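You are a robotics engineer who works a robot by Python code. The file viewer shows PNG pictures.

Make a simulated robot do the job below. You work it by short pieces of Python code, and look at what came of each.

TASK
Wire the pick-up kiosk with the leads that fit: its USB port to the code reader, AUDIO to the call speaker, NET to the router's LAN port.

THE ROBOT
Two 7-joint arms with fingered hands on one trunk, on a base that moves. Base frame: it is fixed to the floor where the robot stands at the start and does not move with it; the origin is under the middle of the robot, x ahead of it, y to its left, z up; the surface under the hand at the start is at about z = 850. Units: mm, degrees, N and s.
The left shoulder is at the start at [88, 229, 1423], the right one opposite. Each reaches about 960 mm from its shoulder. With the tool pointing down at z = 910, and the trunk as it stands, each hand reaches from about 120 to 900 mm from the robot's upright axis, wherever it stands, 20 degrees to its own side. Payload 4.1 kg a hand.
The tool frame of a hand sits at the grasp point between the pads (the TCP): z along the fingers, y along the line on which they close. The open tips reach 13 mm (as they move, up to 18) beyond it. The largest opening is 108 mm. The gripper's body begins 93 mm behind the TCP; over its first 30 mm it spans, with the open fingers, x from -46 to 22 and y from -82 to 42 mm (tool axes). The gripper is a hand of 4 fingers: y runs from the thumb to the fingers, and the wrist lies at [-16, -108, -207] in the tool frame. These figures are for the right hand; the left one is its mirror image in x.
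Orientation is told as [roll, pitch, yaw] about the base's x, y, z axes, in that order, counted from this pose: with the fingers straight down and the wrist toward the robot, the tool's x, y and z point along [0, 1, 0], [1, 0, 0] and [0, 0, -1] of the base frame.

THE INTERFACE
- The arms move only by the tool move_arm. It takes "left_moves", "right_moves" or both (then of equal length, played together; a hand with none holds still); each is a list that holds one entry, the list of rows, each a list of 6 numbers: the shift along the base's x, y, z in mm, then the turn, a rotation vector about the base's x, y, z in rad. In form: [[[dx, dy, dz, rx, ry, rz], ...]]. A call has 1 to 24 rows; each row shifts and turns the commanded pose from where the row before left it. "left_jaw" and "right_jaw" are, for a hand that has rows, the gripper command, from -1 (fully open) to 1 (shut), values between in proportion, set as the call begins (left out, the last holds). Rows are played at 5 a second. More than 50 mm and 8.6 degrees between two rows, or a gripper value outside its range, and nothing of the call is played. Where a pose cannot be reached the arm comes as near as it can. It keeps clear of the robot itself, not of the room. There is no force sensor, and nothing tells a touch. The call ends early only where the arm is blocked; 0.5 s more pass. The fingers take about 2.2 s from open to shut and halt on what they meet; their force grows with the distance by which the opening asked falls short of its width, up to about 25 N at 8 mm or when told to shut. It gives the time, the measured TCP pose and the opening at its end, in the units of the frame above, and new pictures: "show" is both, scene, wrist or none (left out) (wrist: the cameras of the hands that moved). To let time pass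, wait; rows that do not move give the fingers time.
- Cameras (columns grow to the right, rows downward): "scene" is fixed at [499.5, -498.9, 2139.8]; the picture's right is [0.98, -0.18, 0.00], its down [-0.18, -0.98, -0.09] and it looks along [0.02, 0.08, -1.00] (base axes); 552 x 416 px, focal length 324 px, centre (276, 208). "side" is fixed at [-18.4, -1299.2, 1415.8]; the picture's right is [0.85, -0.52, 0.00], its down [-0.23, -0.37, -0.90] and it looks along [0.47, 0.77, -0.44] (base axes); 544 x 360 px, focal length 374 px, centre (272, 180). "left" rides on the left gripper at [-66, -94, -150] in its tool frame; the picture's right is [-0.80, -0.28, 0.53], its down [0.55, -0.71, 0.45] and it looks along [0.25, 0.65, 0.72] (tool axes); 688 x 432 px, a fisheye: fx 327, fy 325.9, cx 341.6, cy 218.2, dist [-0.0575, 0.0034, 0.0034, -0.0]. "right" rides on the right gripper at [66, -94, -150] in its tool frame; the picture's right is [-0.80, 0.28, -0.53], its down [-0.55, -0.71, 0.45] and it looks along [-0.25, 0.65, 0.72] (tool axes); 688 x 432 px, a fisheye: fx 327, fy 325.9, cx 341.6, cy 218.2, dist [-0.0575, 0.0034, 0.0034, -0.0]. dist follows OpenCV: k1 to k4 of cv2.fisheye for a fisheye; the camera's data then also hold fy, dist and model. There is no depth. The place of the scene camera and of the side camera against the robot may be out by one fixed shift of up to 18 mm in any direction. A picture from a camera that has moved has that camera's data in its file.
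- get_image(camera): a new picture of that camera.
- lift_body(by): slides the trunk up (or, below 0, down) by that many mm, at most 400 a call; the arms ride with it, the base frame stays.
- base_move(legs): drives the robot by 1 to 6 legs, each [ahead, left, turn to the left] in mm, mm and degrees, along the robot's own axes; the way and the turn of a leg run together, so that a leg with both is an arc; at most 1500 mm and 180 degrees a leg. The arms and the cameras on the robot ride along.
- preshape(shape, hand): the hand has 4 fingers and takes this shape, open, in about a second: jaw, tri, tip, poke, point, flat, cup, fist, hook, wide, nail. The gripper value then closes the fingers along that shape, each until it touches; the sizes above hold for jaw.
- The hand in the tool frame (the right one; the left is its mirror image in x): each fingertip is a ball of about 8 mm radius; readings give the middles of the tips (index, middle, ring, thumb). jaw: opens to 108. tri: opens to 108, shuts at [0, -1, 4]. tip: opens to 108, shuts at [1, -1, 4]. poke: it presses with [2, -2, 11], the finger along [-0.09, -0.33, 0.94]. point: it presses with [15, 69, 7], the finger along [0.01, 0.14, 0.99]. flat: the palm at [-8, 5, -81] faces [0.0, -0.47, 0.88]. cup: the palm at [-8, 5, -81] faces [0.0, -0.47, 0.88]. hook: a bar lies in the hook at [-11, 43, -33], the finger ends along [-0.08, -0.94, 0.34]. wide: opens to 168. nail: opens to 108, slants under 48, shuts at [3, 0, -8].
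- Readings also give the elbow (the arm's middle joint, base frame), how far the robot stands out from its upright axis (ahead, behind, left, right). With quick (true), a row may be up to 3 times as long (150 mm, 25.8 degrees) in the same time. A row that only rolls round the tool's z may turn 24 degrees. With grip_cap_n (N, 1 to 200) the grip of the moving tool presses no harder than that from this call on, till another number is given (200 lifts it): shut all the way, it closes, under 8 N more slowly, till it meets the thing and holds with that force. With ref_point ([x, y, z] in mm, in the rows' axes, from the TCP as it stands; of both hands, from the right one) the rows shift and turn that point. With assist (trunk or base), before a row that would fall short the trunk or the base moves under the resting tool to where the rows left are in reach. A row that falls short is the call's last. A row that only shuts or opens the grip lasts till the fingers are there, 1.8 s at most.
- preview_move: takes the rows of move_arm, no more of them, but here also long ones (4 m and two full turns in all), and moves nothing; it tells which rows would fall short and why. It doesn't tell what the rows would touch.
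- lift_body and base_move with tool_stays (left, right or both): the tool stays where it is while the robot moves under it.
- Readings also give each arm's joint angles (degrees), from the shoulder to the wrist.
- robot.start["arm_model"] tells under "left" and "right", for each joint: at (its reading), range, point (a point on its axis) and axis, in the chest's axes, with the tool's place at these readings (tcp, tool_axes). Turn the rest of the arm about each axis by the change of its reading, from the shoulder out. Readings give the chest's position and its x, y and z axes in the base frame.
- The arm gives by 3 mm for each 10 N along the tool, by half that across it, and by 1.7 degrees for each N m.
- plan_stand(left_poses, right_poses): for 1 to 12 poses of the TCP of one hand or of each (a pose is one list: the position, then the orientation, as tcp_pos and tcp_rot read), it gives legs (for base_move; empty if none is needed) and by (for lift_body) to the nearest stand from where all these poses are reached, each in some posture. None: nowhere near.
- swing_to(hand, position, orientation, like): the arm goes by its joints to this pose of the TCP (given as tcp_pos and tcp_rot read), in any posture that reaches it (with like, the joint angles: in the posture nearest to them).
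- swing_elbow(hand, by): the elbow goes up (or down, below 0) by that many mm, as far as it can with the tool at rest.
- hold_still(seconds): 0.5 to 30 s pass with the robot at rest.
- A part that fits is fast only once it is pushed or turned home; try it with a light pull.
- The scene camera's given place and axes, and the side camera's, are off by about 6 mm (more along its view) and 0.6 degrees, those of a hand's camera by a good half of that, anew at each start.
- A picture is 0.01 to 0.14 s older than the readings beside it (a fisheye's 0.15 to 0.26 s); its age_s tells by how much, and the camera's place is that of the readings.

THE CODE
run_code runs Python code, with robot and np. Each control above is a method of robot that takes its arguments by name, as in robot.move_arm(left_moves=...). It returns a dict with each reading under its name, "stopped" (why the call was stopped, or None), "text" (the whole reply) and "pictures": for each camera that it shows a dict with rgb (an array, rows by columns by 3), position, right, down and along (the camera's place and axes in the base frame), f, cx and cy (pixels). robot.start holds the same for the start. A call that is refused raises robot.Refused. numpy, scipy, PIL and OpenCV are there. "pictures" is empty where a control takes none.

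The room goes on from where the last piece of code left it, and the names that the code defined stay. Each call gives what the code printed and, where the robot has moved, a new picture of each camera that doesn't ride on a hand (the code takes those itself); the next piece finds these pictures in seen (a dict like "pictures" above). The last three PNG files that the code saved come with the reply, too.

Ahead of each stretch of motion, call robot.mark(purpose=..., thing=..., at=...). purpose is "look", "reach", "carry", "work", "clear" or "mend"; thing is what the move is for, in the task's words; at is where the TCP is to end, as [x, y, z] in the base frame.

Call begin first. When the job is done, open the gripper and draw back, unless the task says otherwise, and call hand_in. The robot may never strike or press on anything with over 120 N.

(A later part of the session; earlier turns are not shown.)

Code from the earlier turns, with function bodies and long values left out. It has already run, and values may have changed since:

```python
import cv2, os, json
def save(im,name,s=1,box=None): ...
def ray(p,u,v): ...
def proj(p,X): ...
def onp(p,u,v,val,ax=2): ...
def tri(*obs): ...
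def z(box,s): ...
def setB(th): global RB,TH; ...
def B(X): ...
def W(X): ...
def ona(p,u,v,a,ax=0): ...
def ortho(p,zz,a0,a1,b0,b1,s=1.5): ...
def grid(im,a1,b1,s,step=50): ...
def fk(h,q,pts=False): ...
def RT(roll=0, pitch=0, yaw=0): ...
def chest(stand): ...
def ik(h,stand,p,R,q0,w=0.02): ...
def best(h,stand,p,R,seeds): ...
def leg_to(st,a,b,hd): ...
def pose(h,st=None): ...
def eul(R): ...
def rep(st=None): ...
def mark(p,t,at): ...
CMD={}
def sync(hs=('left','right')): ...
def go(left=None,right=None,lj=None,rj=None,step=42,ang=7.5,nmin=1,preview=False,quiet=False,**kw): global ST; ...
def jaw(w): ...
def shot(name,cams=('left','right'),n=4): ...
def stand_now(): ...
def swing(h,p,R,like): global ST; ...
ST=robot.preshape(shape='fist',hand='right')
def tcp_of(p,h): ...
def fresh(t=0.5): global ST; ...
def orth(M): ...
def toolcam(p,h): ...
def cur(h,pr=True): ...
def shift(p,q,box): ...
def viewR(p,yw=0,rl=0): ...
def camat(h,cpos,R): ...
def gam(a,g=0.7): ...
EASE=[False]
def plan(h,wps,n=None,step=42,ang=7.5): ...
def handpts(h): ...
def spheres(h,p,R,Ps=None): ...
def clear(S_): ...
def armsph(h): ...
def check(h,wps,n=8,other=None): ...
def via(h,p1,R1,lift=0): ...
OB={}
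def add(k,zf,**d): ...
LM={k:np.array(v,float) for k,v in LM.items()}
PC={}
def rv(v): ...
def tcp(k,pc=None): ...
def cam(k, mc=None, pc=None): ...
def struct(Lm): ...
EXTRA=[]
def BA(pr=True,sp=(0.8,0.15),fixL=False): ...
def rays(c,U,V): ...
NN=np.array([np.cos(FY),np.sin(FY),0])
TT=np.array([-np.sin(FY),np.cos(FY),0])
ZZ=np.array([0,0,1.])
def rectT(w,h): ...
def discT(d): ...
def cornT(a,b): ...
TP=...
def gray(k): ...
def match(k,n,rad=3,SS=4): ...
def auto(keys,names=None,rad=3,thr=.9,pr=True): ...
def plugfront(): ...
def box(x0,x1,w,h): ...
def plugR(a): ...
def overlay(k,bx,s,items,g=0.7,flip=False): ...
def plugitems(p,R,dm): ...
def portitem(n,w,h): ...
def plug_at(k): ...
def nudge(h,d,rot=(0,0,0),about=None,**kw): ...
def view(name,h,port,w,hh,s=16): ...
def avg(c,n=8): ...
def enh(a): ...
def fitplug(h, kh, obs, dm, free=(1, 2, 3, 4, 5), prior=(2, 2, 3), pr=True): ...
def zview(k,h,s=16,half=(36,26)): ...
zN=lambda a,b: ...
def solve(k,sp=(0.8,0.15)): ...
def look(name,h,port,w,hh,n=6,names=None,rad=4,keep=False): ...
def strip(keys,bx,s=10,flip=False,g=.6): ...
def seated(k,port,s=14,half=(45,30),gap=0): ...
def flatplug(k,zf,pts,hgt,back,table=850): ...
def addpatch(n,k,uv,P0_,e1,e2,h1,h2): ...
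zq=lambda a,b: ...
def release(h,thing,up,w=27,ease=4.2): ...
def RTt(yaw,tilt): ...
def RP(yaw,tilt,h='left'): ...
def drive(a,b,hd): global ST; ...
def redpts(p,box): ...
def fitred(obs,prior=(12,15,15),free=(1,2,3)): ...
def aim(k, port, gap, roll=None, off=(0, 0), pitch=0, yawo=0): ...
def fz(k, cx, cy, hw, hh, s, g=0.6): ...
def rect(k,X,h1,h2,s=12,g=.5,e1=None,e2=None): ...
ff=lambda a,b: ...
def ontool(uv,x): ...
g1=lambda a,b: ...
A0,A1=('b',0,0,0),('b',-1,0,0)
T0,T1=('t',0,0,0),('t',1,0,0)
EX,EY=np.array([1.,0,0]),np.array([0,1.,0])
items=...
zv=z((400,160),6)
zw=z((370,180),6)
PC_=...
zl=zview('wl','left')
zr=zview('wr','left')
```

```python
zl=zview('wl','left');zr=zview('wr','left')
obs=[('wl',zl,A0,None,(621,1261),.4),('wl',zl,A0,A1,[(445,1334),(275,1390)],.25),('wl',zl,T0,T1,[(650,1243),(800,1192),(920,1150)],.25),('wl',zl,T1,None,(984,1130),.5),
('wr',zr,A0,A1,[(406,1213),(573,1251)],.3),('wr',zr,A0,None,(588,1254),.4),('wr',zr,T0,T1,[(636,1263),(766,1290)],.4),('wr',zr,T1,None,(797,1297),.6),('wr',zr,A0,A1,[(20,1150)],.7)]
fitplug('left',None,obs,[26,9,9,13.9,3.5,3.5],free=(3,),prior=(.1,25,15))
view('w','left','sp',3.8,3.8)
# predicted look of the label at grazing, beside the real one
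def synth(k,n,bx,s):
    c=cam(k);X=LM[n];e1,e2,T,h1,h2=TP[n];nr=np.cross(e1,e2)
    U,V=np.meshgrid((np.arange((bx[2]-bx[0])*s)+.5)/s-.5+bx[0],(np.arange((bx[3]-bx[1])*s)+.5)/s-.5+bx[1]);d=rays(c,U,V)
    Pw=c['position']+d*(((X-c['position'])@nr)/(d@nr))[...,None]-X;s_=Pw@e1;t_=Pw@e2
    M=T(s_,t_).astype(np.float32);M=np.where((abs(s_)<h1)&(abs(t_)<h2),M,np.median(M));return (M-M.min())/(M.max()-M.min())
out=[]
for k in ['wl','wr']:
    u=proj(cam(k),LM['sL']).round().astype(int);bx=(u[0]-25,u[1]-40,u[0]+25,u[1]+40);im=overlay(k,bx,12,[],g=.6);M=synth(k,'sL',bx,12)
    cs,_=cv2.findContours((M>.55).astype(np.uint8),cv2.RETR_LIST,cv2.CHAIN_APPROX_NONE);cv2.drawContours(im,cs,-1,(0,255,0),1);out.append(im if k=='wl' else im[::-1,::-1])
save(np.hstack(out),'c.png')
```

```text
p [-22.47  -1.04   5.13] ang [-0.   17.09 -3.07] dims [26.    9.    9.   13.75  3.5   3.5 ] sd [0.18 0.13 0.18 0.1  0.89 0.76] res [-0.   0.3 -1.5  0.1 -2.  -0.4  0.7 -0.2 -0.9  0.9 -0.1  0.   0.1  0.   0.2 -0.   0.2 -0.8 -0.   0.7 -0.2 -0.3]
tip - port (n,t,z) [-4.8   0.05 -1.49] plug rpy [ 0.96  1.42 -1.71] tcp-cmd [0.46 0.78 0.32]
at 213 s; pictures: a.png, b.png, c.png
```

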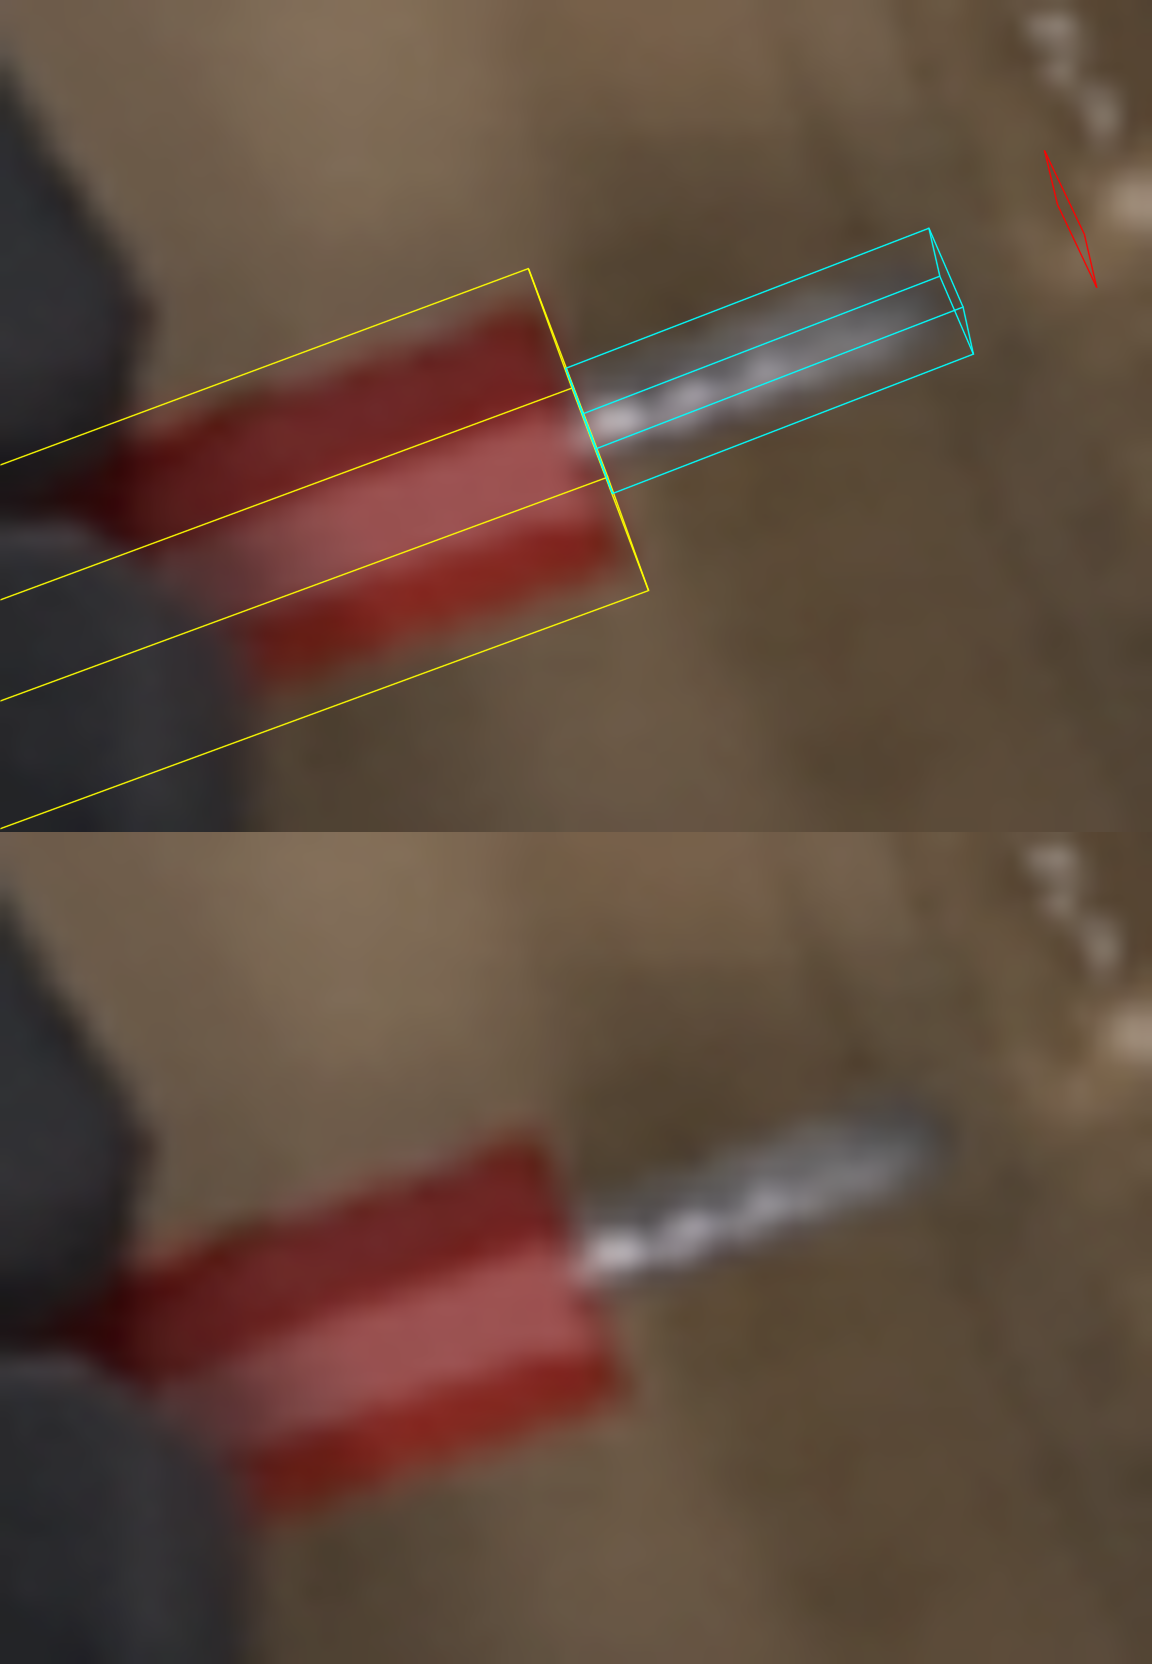

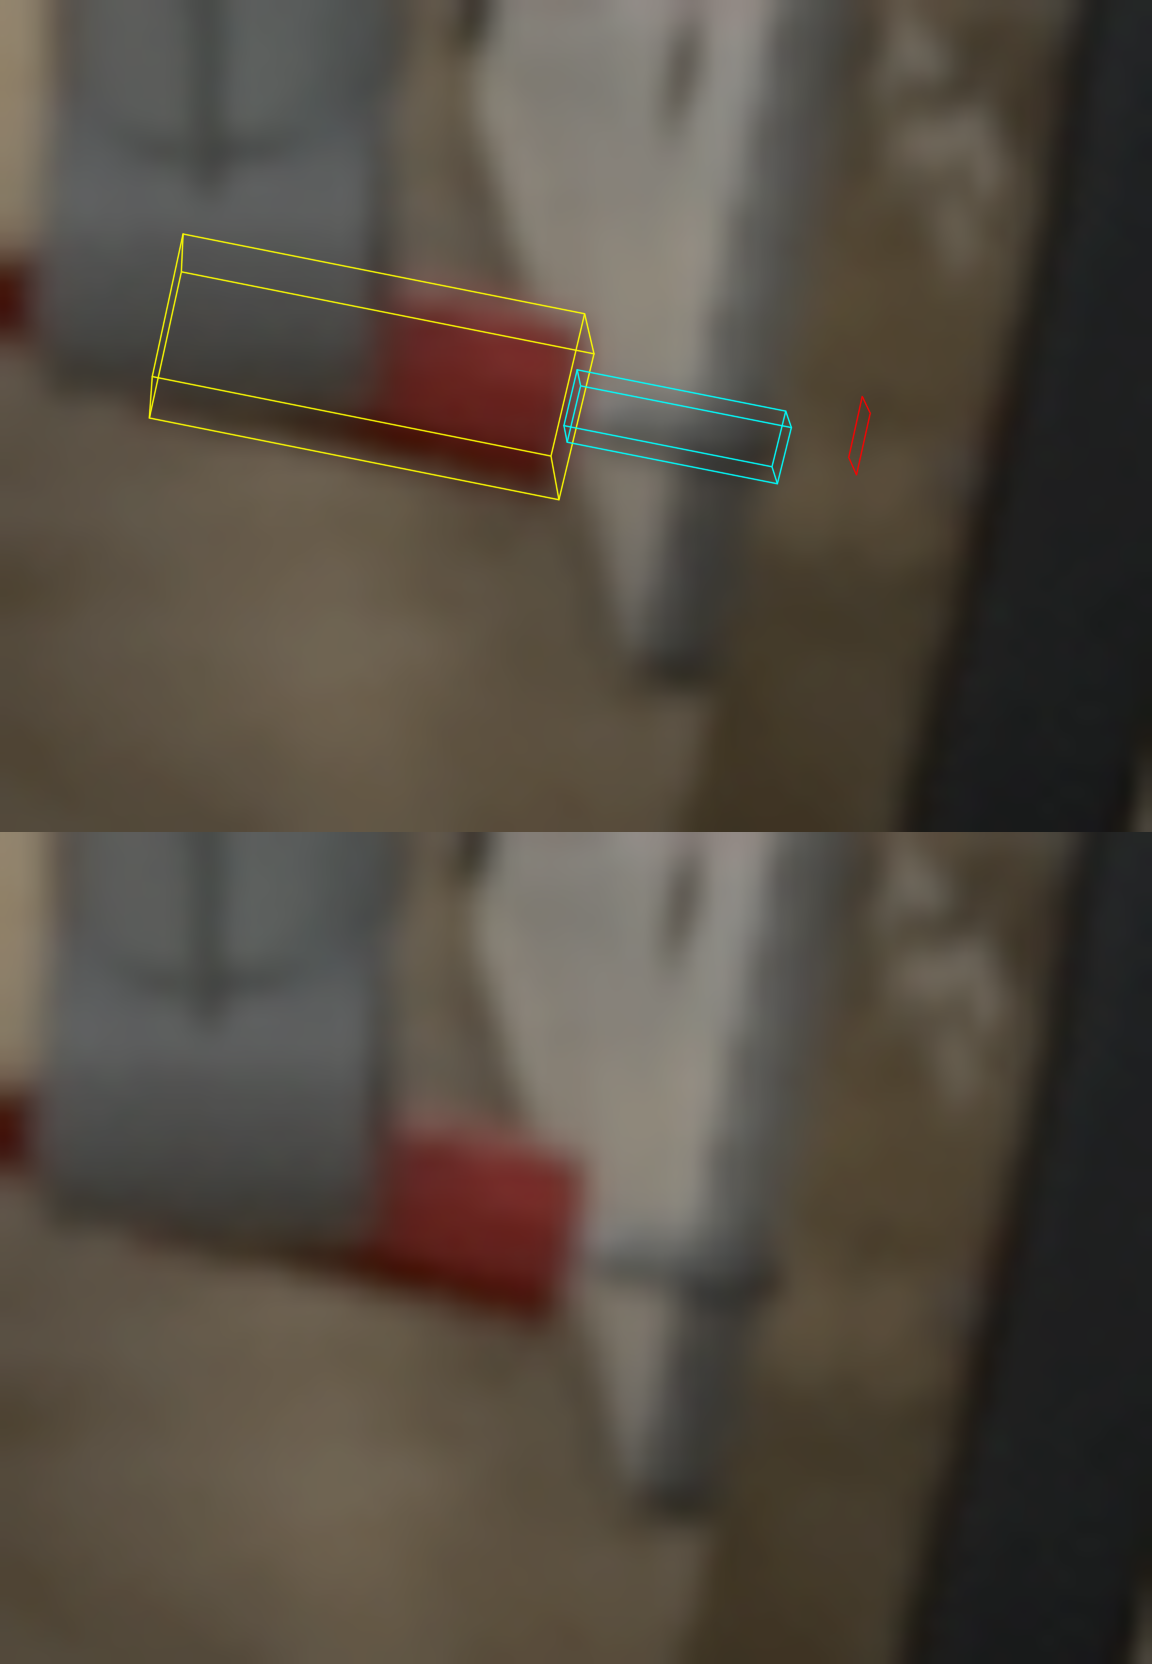

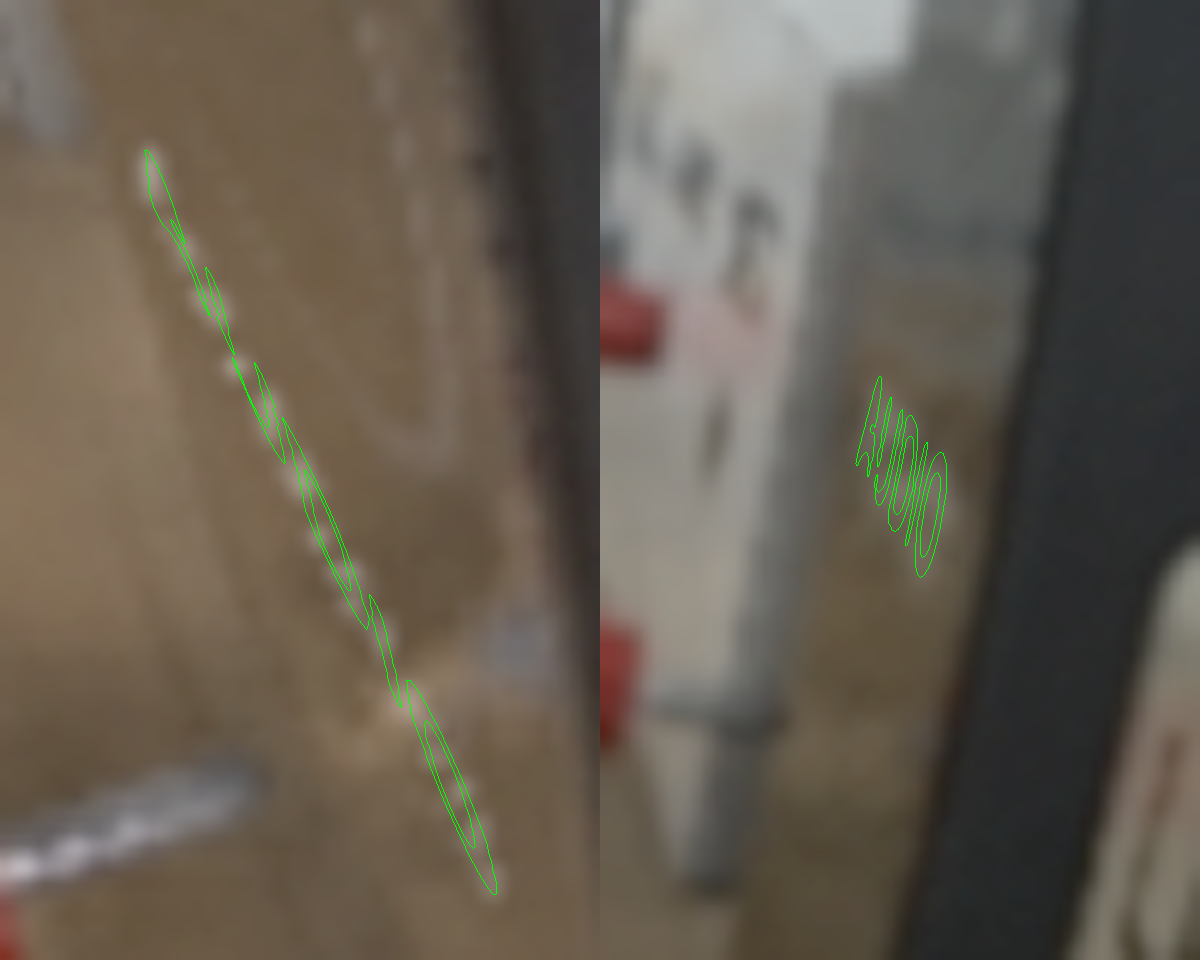

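```python
for n,hh in [('p1',5),('p2',5),('p4',5),('p5',5)]:
    o_=OB[('wl',n)];X0=LM[n].copy();addpatch(n,'wl',proj(cam('wl'),X0),X0,EX,EY,hh,hh);OB[('wl',n)]=o_
NM={'l':['p1','p2','p4','p5','s2','wFR'],'r':['kN','LAN','WAN']}
mark('work','call speaker jack',CMD['left'][0]+NN*22)
EASE[0]=False
nudge('left',NN*3.8+TT*.05+ZZ*1.7,nmin=2)
look('x','left','sp',3.8,3.8,names=NM)
print(ST['left_fingertips'])
```

```text
left [ 708.93 -682.54  890.5 ] [-16.   -0.2  91.3] dev [ 1.1  -0.34  1.81] [ 0.28  0.   -0.04] w 2.1 q [  55.7   17.4  -81.7   72.7   39.  -104.3  172.4]
xl [('p1', np.float64(0.99), [1.0, -1.7]), ('p2', np.float64(0.93), [0.6, -1.6]), ('p4', np.float64(0.99), [1.0, -1.8]), ('p5', np.float64(0.98), [1.1, -1.8]), ('wFR', np.float64(0.98), [0.5, -0.4])]
xr [('kN', np.float64(0.98), [-0.4, -1.2]), ('LAN', np.float64(0.99), [-0.3, -1.8]), ('WAN', np.float64(0.99), [-0.1, -2.2])]
tip - port (n,t,z) [-0.93 -0.46  0.73] plug rpy [ 1.05  1.26 -1.61] tcp-cmd [0.52 0.16 0.73]
[[-4.0, 10.3, -6.0], [9.1, -2.7, -63.2], [27.7, -5.4, -70.5], [-2.4, -9.6, -9.3]]
at 214 s; pictures: scene, side, a.png, b.png
```

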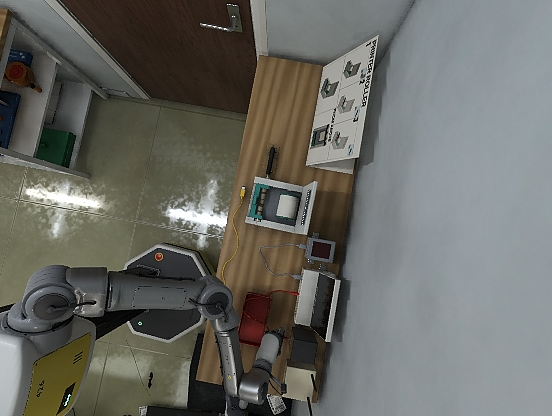

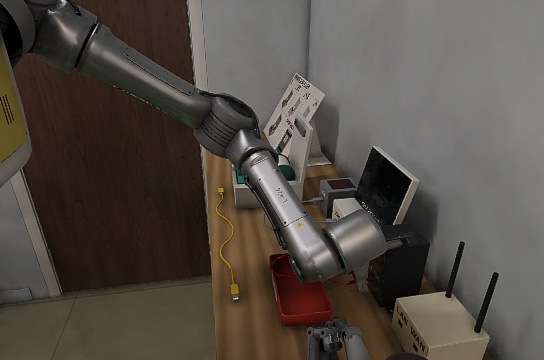

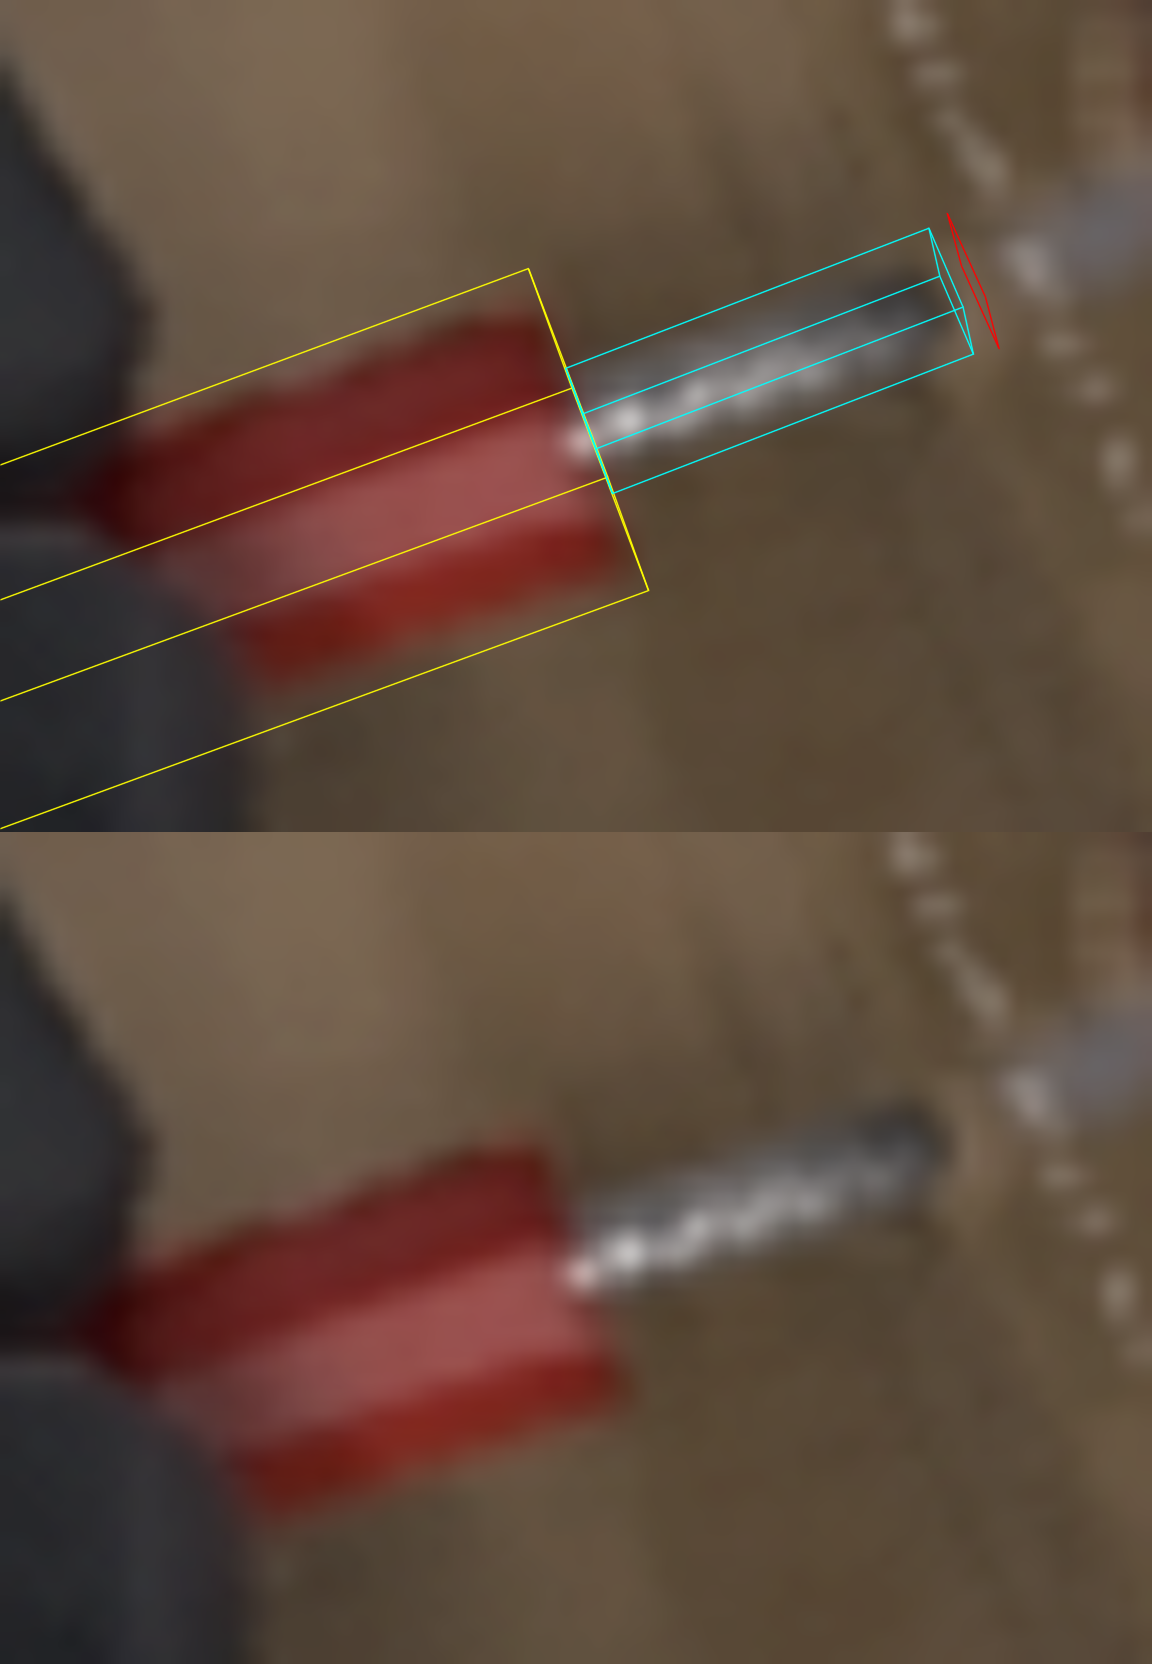

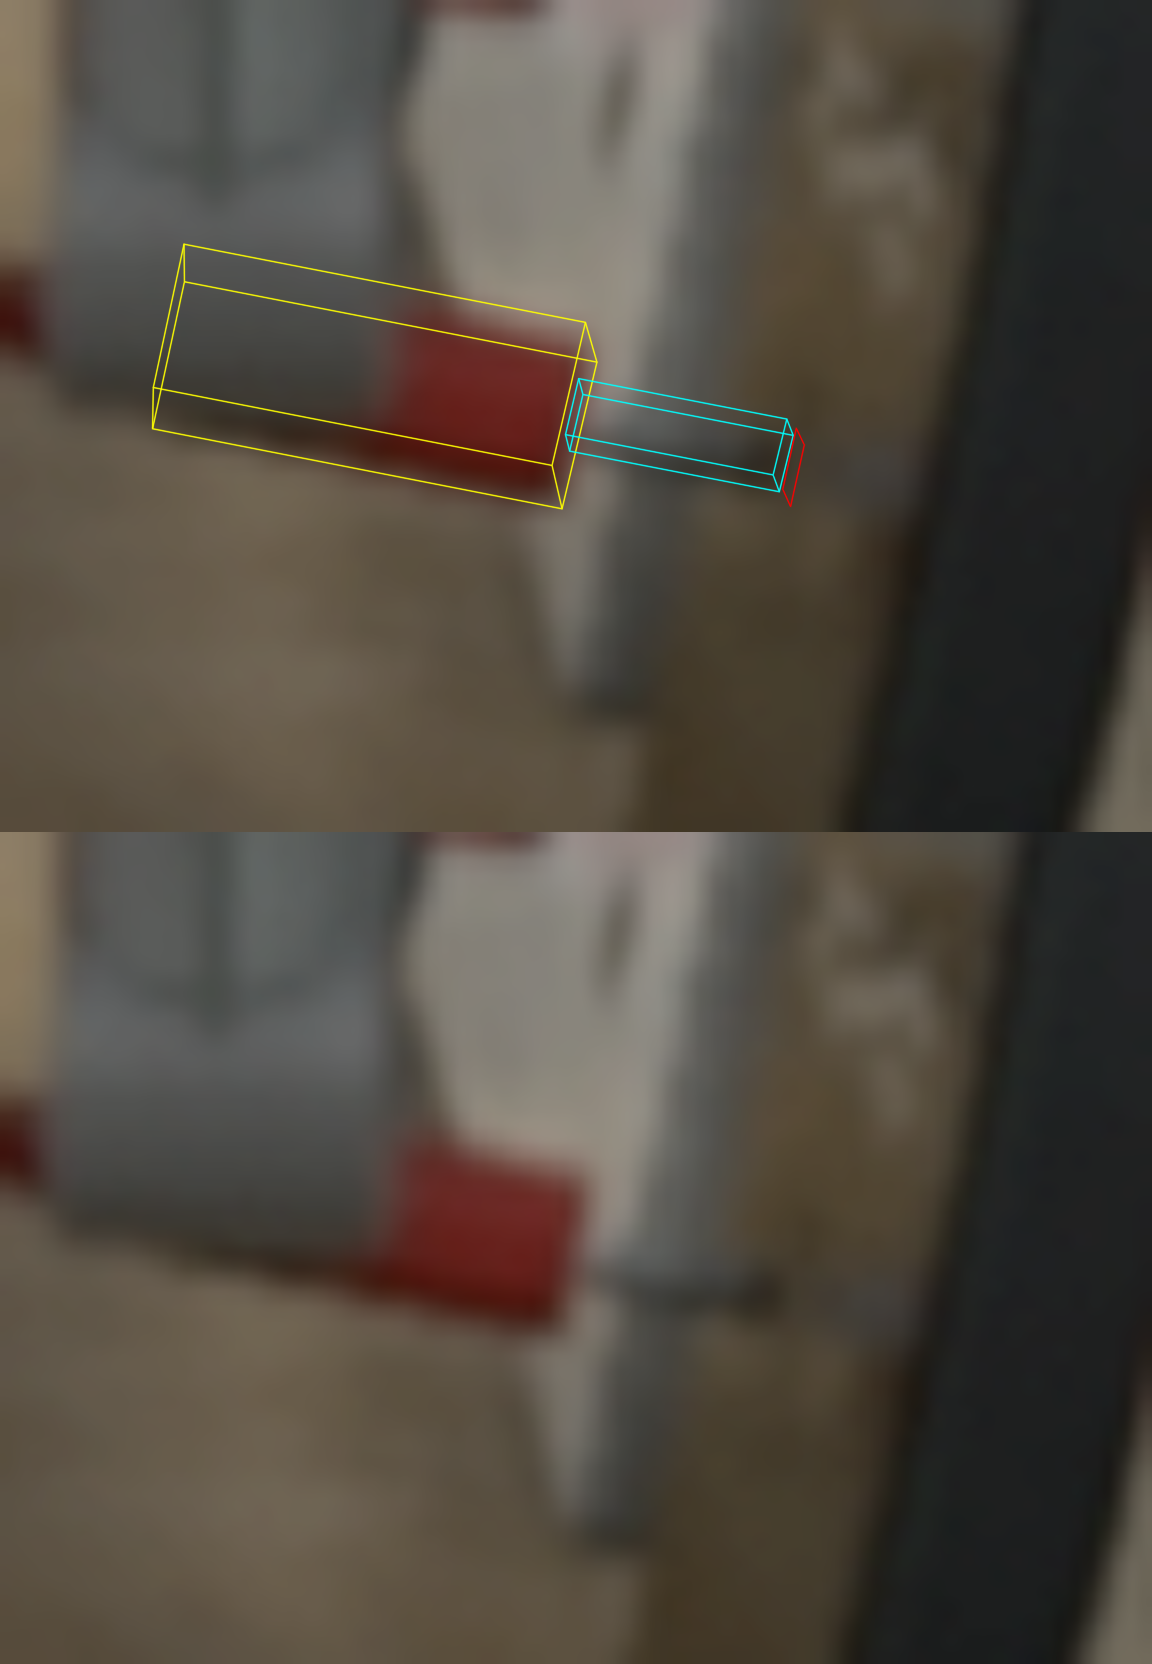

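```python
p0=CMD['left'][0];pa=p0+TT*.55-ZZ*.45+NN*.2
def rows_to(h,pts,**kw):
    global ST
    p=CMD[h][0];rows=[]
    for q in pts: rows.append([*map(float,W(q-p)),0.,0.,0.]);p=q
    ST=robot.move_arm(**{h+'_moves':[rows]},**kw)
    if ST['stopped']: print('STOPPED',ST['stopped']);sync([h])
    else: CMD[h]=(p,CMD[h][1])
    print(h,pose(h)[0],'dev',pose(h)[0]-CMD[h][0],'w',ST[h+'_width'],np.array(ST[h+'_joint angles']))
rows_to('left',[pa,pa+NN*1.2,pa+NN*3,pa+NN*5])
look('y','left','sp',3.8,3.8,names=NM)
```

```text
left [ 713.19 -682.24  889.4 ] dev [ 0.15 -0.51  1.16] w 2.1 [  56.    17.   -81.7   71.4   39.  -103.6  171.8]
yl [('p1', np.float64(0.99), [1.1, 1.5]), ('p4', np.float64(0.99), [1.2, 1.4]), ('p5', np.float64(0.98), [1.2, 1.5]), ('wFR', np.float64(0.98), [0.8, 0.6])]
yr [('kN', np.float64(0.98), [-0.7, -0.9]), ('LAN', np.float64(0.99), [-0.5, -2.2]), ('WAN', np.float64(0.99), [-0.3, -2.8])]
tip - port (n,t,z) [ 4.04 -0.21  0.93] plug rpy [ 1.04  1.19 -1.71] tcp-cmd [ 0.29 -0.07  1.34]
at 215 s; pictures: scene, side, a.png, b.png
```

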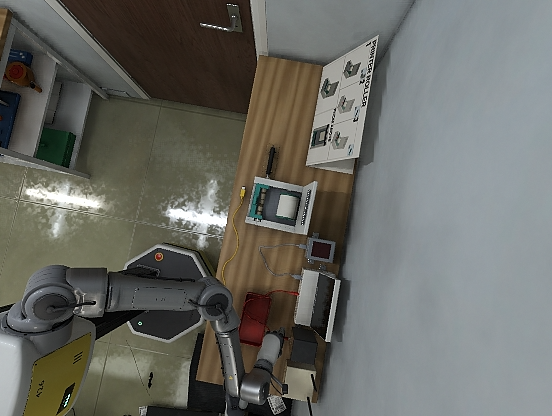

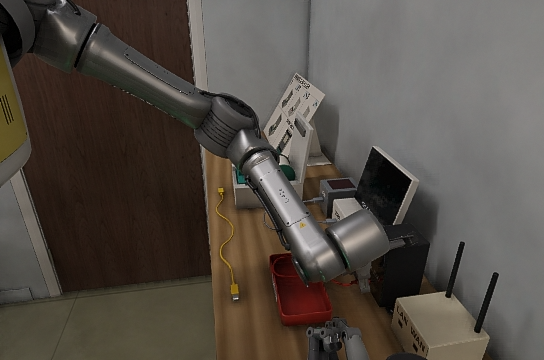

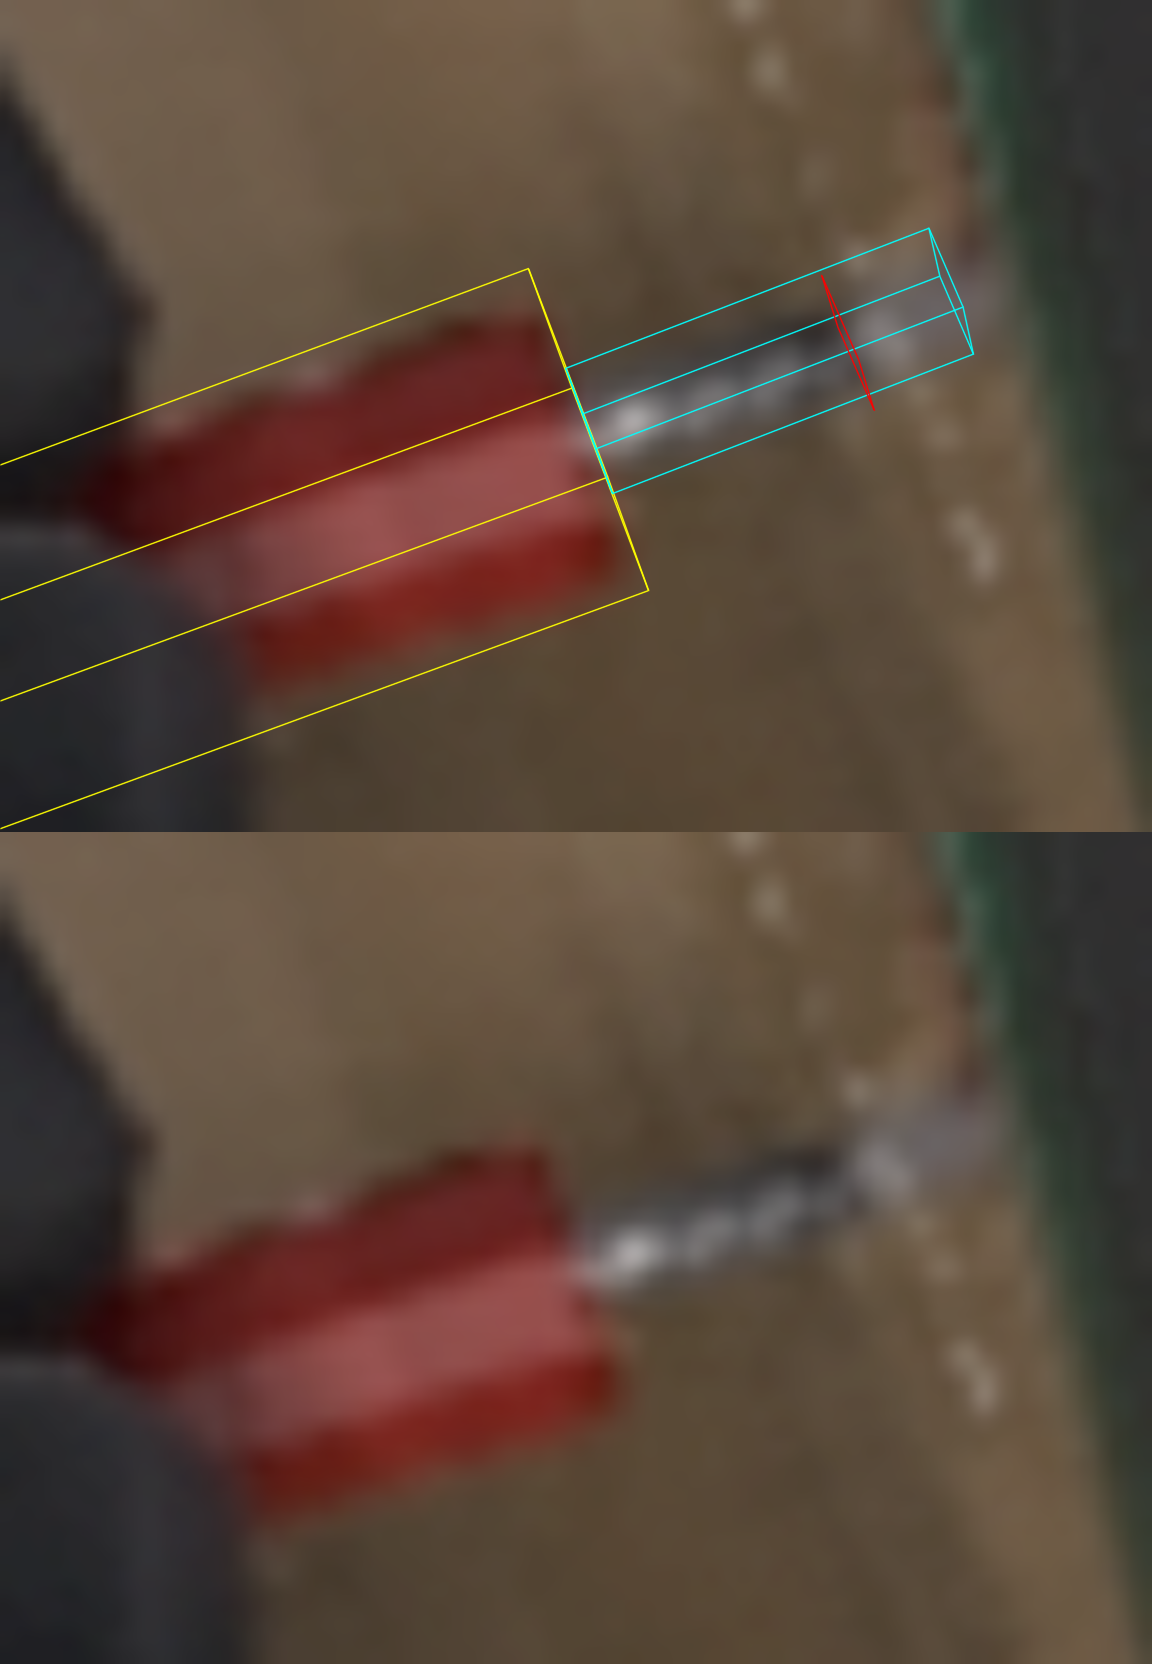

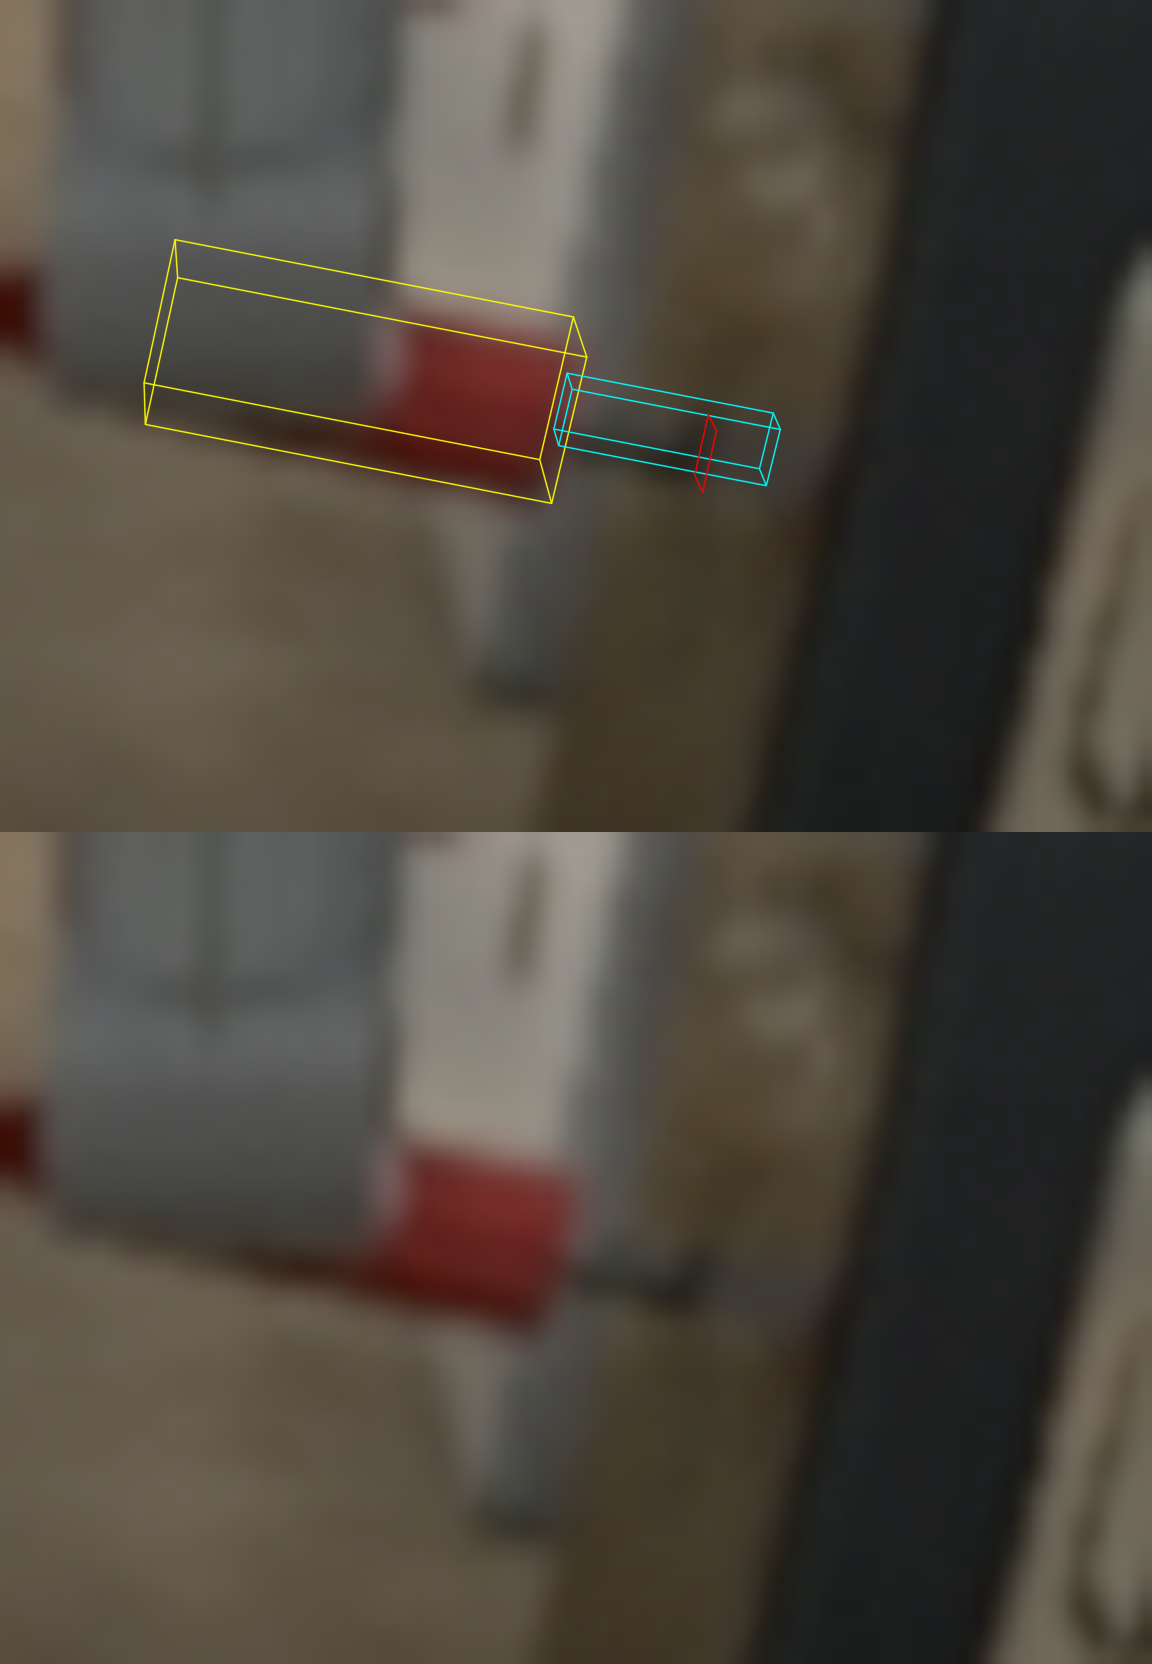

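```python
p0=CMD['left'][0];pa=p0+TT*.15-ZZ*.8
rows_to('left',[p0+NN*2.3-ZZ*.5]+[pa+NN*s for s in (4.6,6.9,9.2,11.5,13.8)])
look('z','left','sp',3.8,3.8,names=NM)
print(ST['left_fingertips'])
```

```text
left [ 724.24 -683.28  888.6 ] dev [-2.61 -1.48  1.16] w 2.8 [  56.7   15.8  -81.7   67.7   39.3 -101.9  170. ]
zl [('p1', np.float64(0.99), [1.8, -1.5]), ('p4', np.float64(0.99), [1.8, -1.4]), ('p5', np.float64(0.97), [2.2, -1.7]), ('wFR', np.float64(0.99), [0.7, -0.2])]
zr [('LAN', np.float64(0.99), [-1.3, -0.3]), ('WAN', np.float64(0.99), [-1.7, -0.4])]
tip - port (n,t,z) [14.26 -1.19  0.97] plug rpy [ 1.    1.18 -1.73] tcp-cmd [-3.31 -1.13  2.18]
[[-2.9, 10.0, -7.3], [9.1, -2.7, -63.2], [27.7, -5.4, -70.5], [-2.4, -9.6, -9.3]]
at 217 s; pictures: scene, side, a.png, b.png
```

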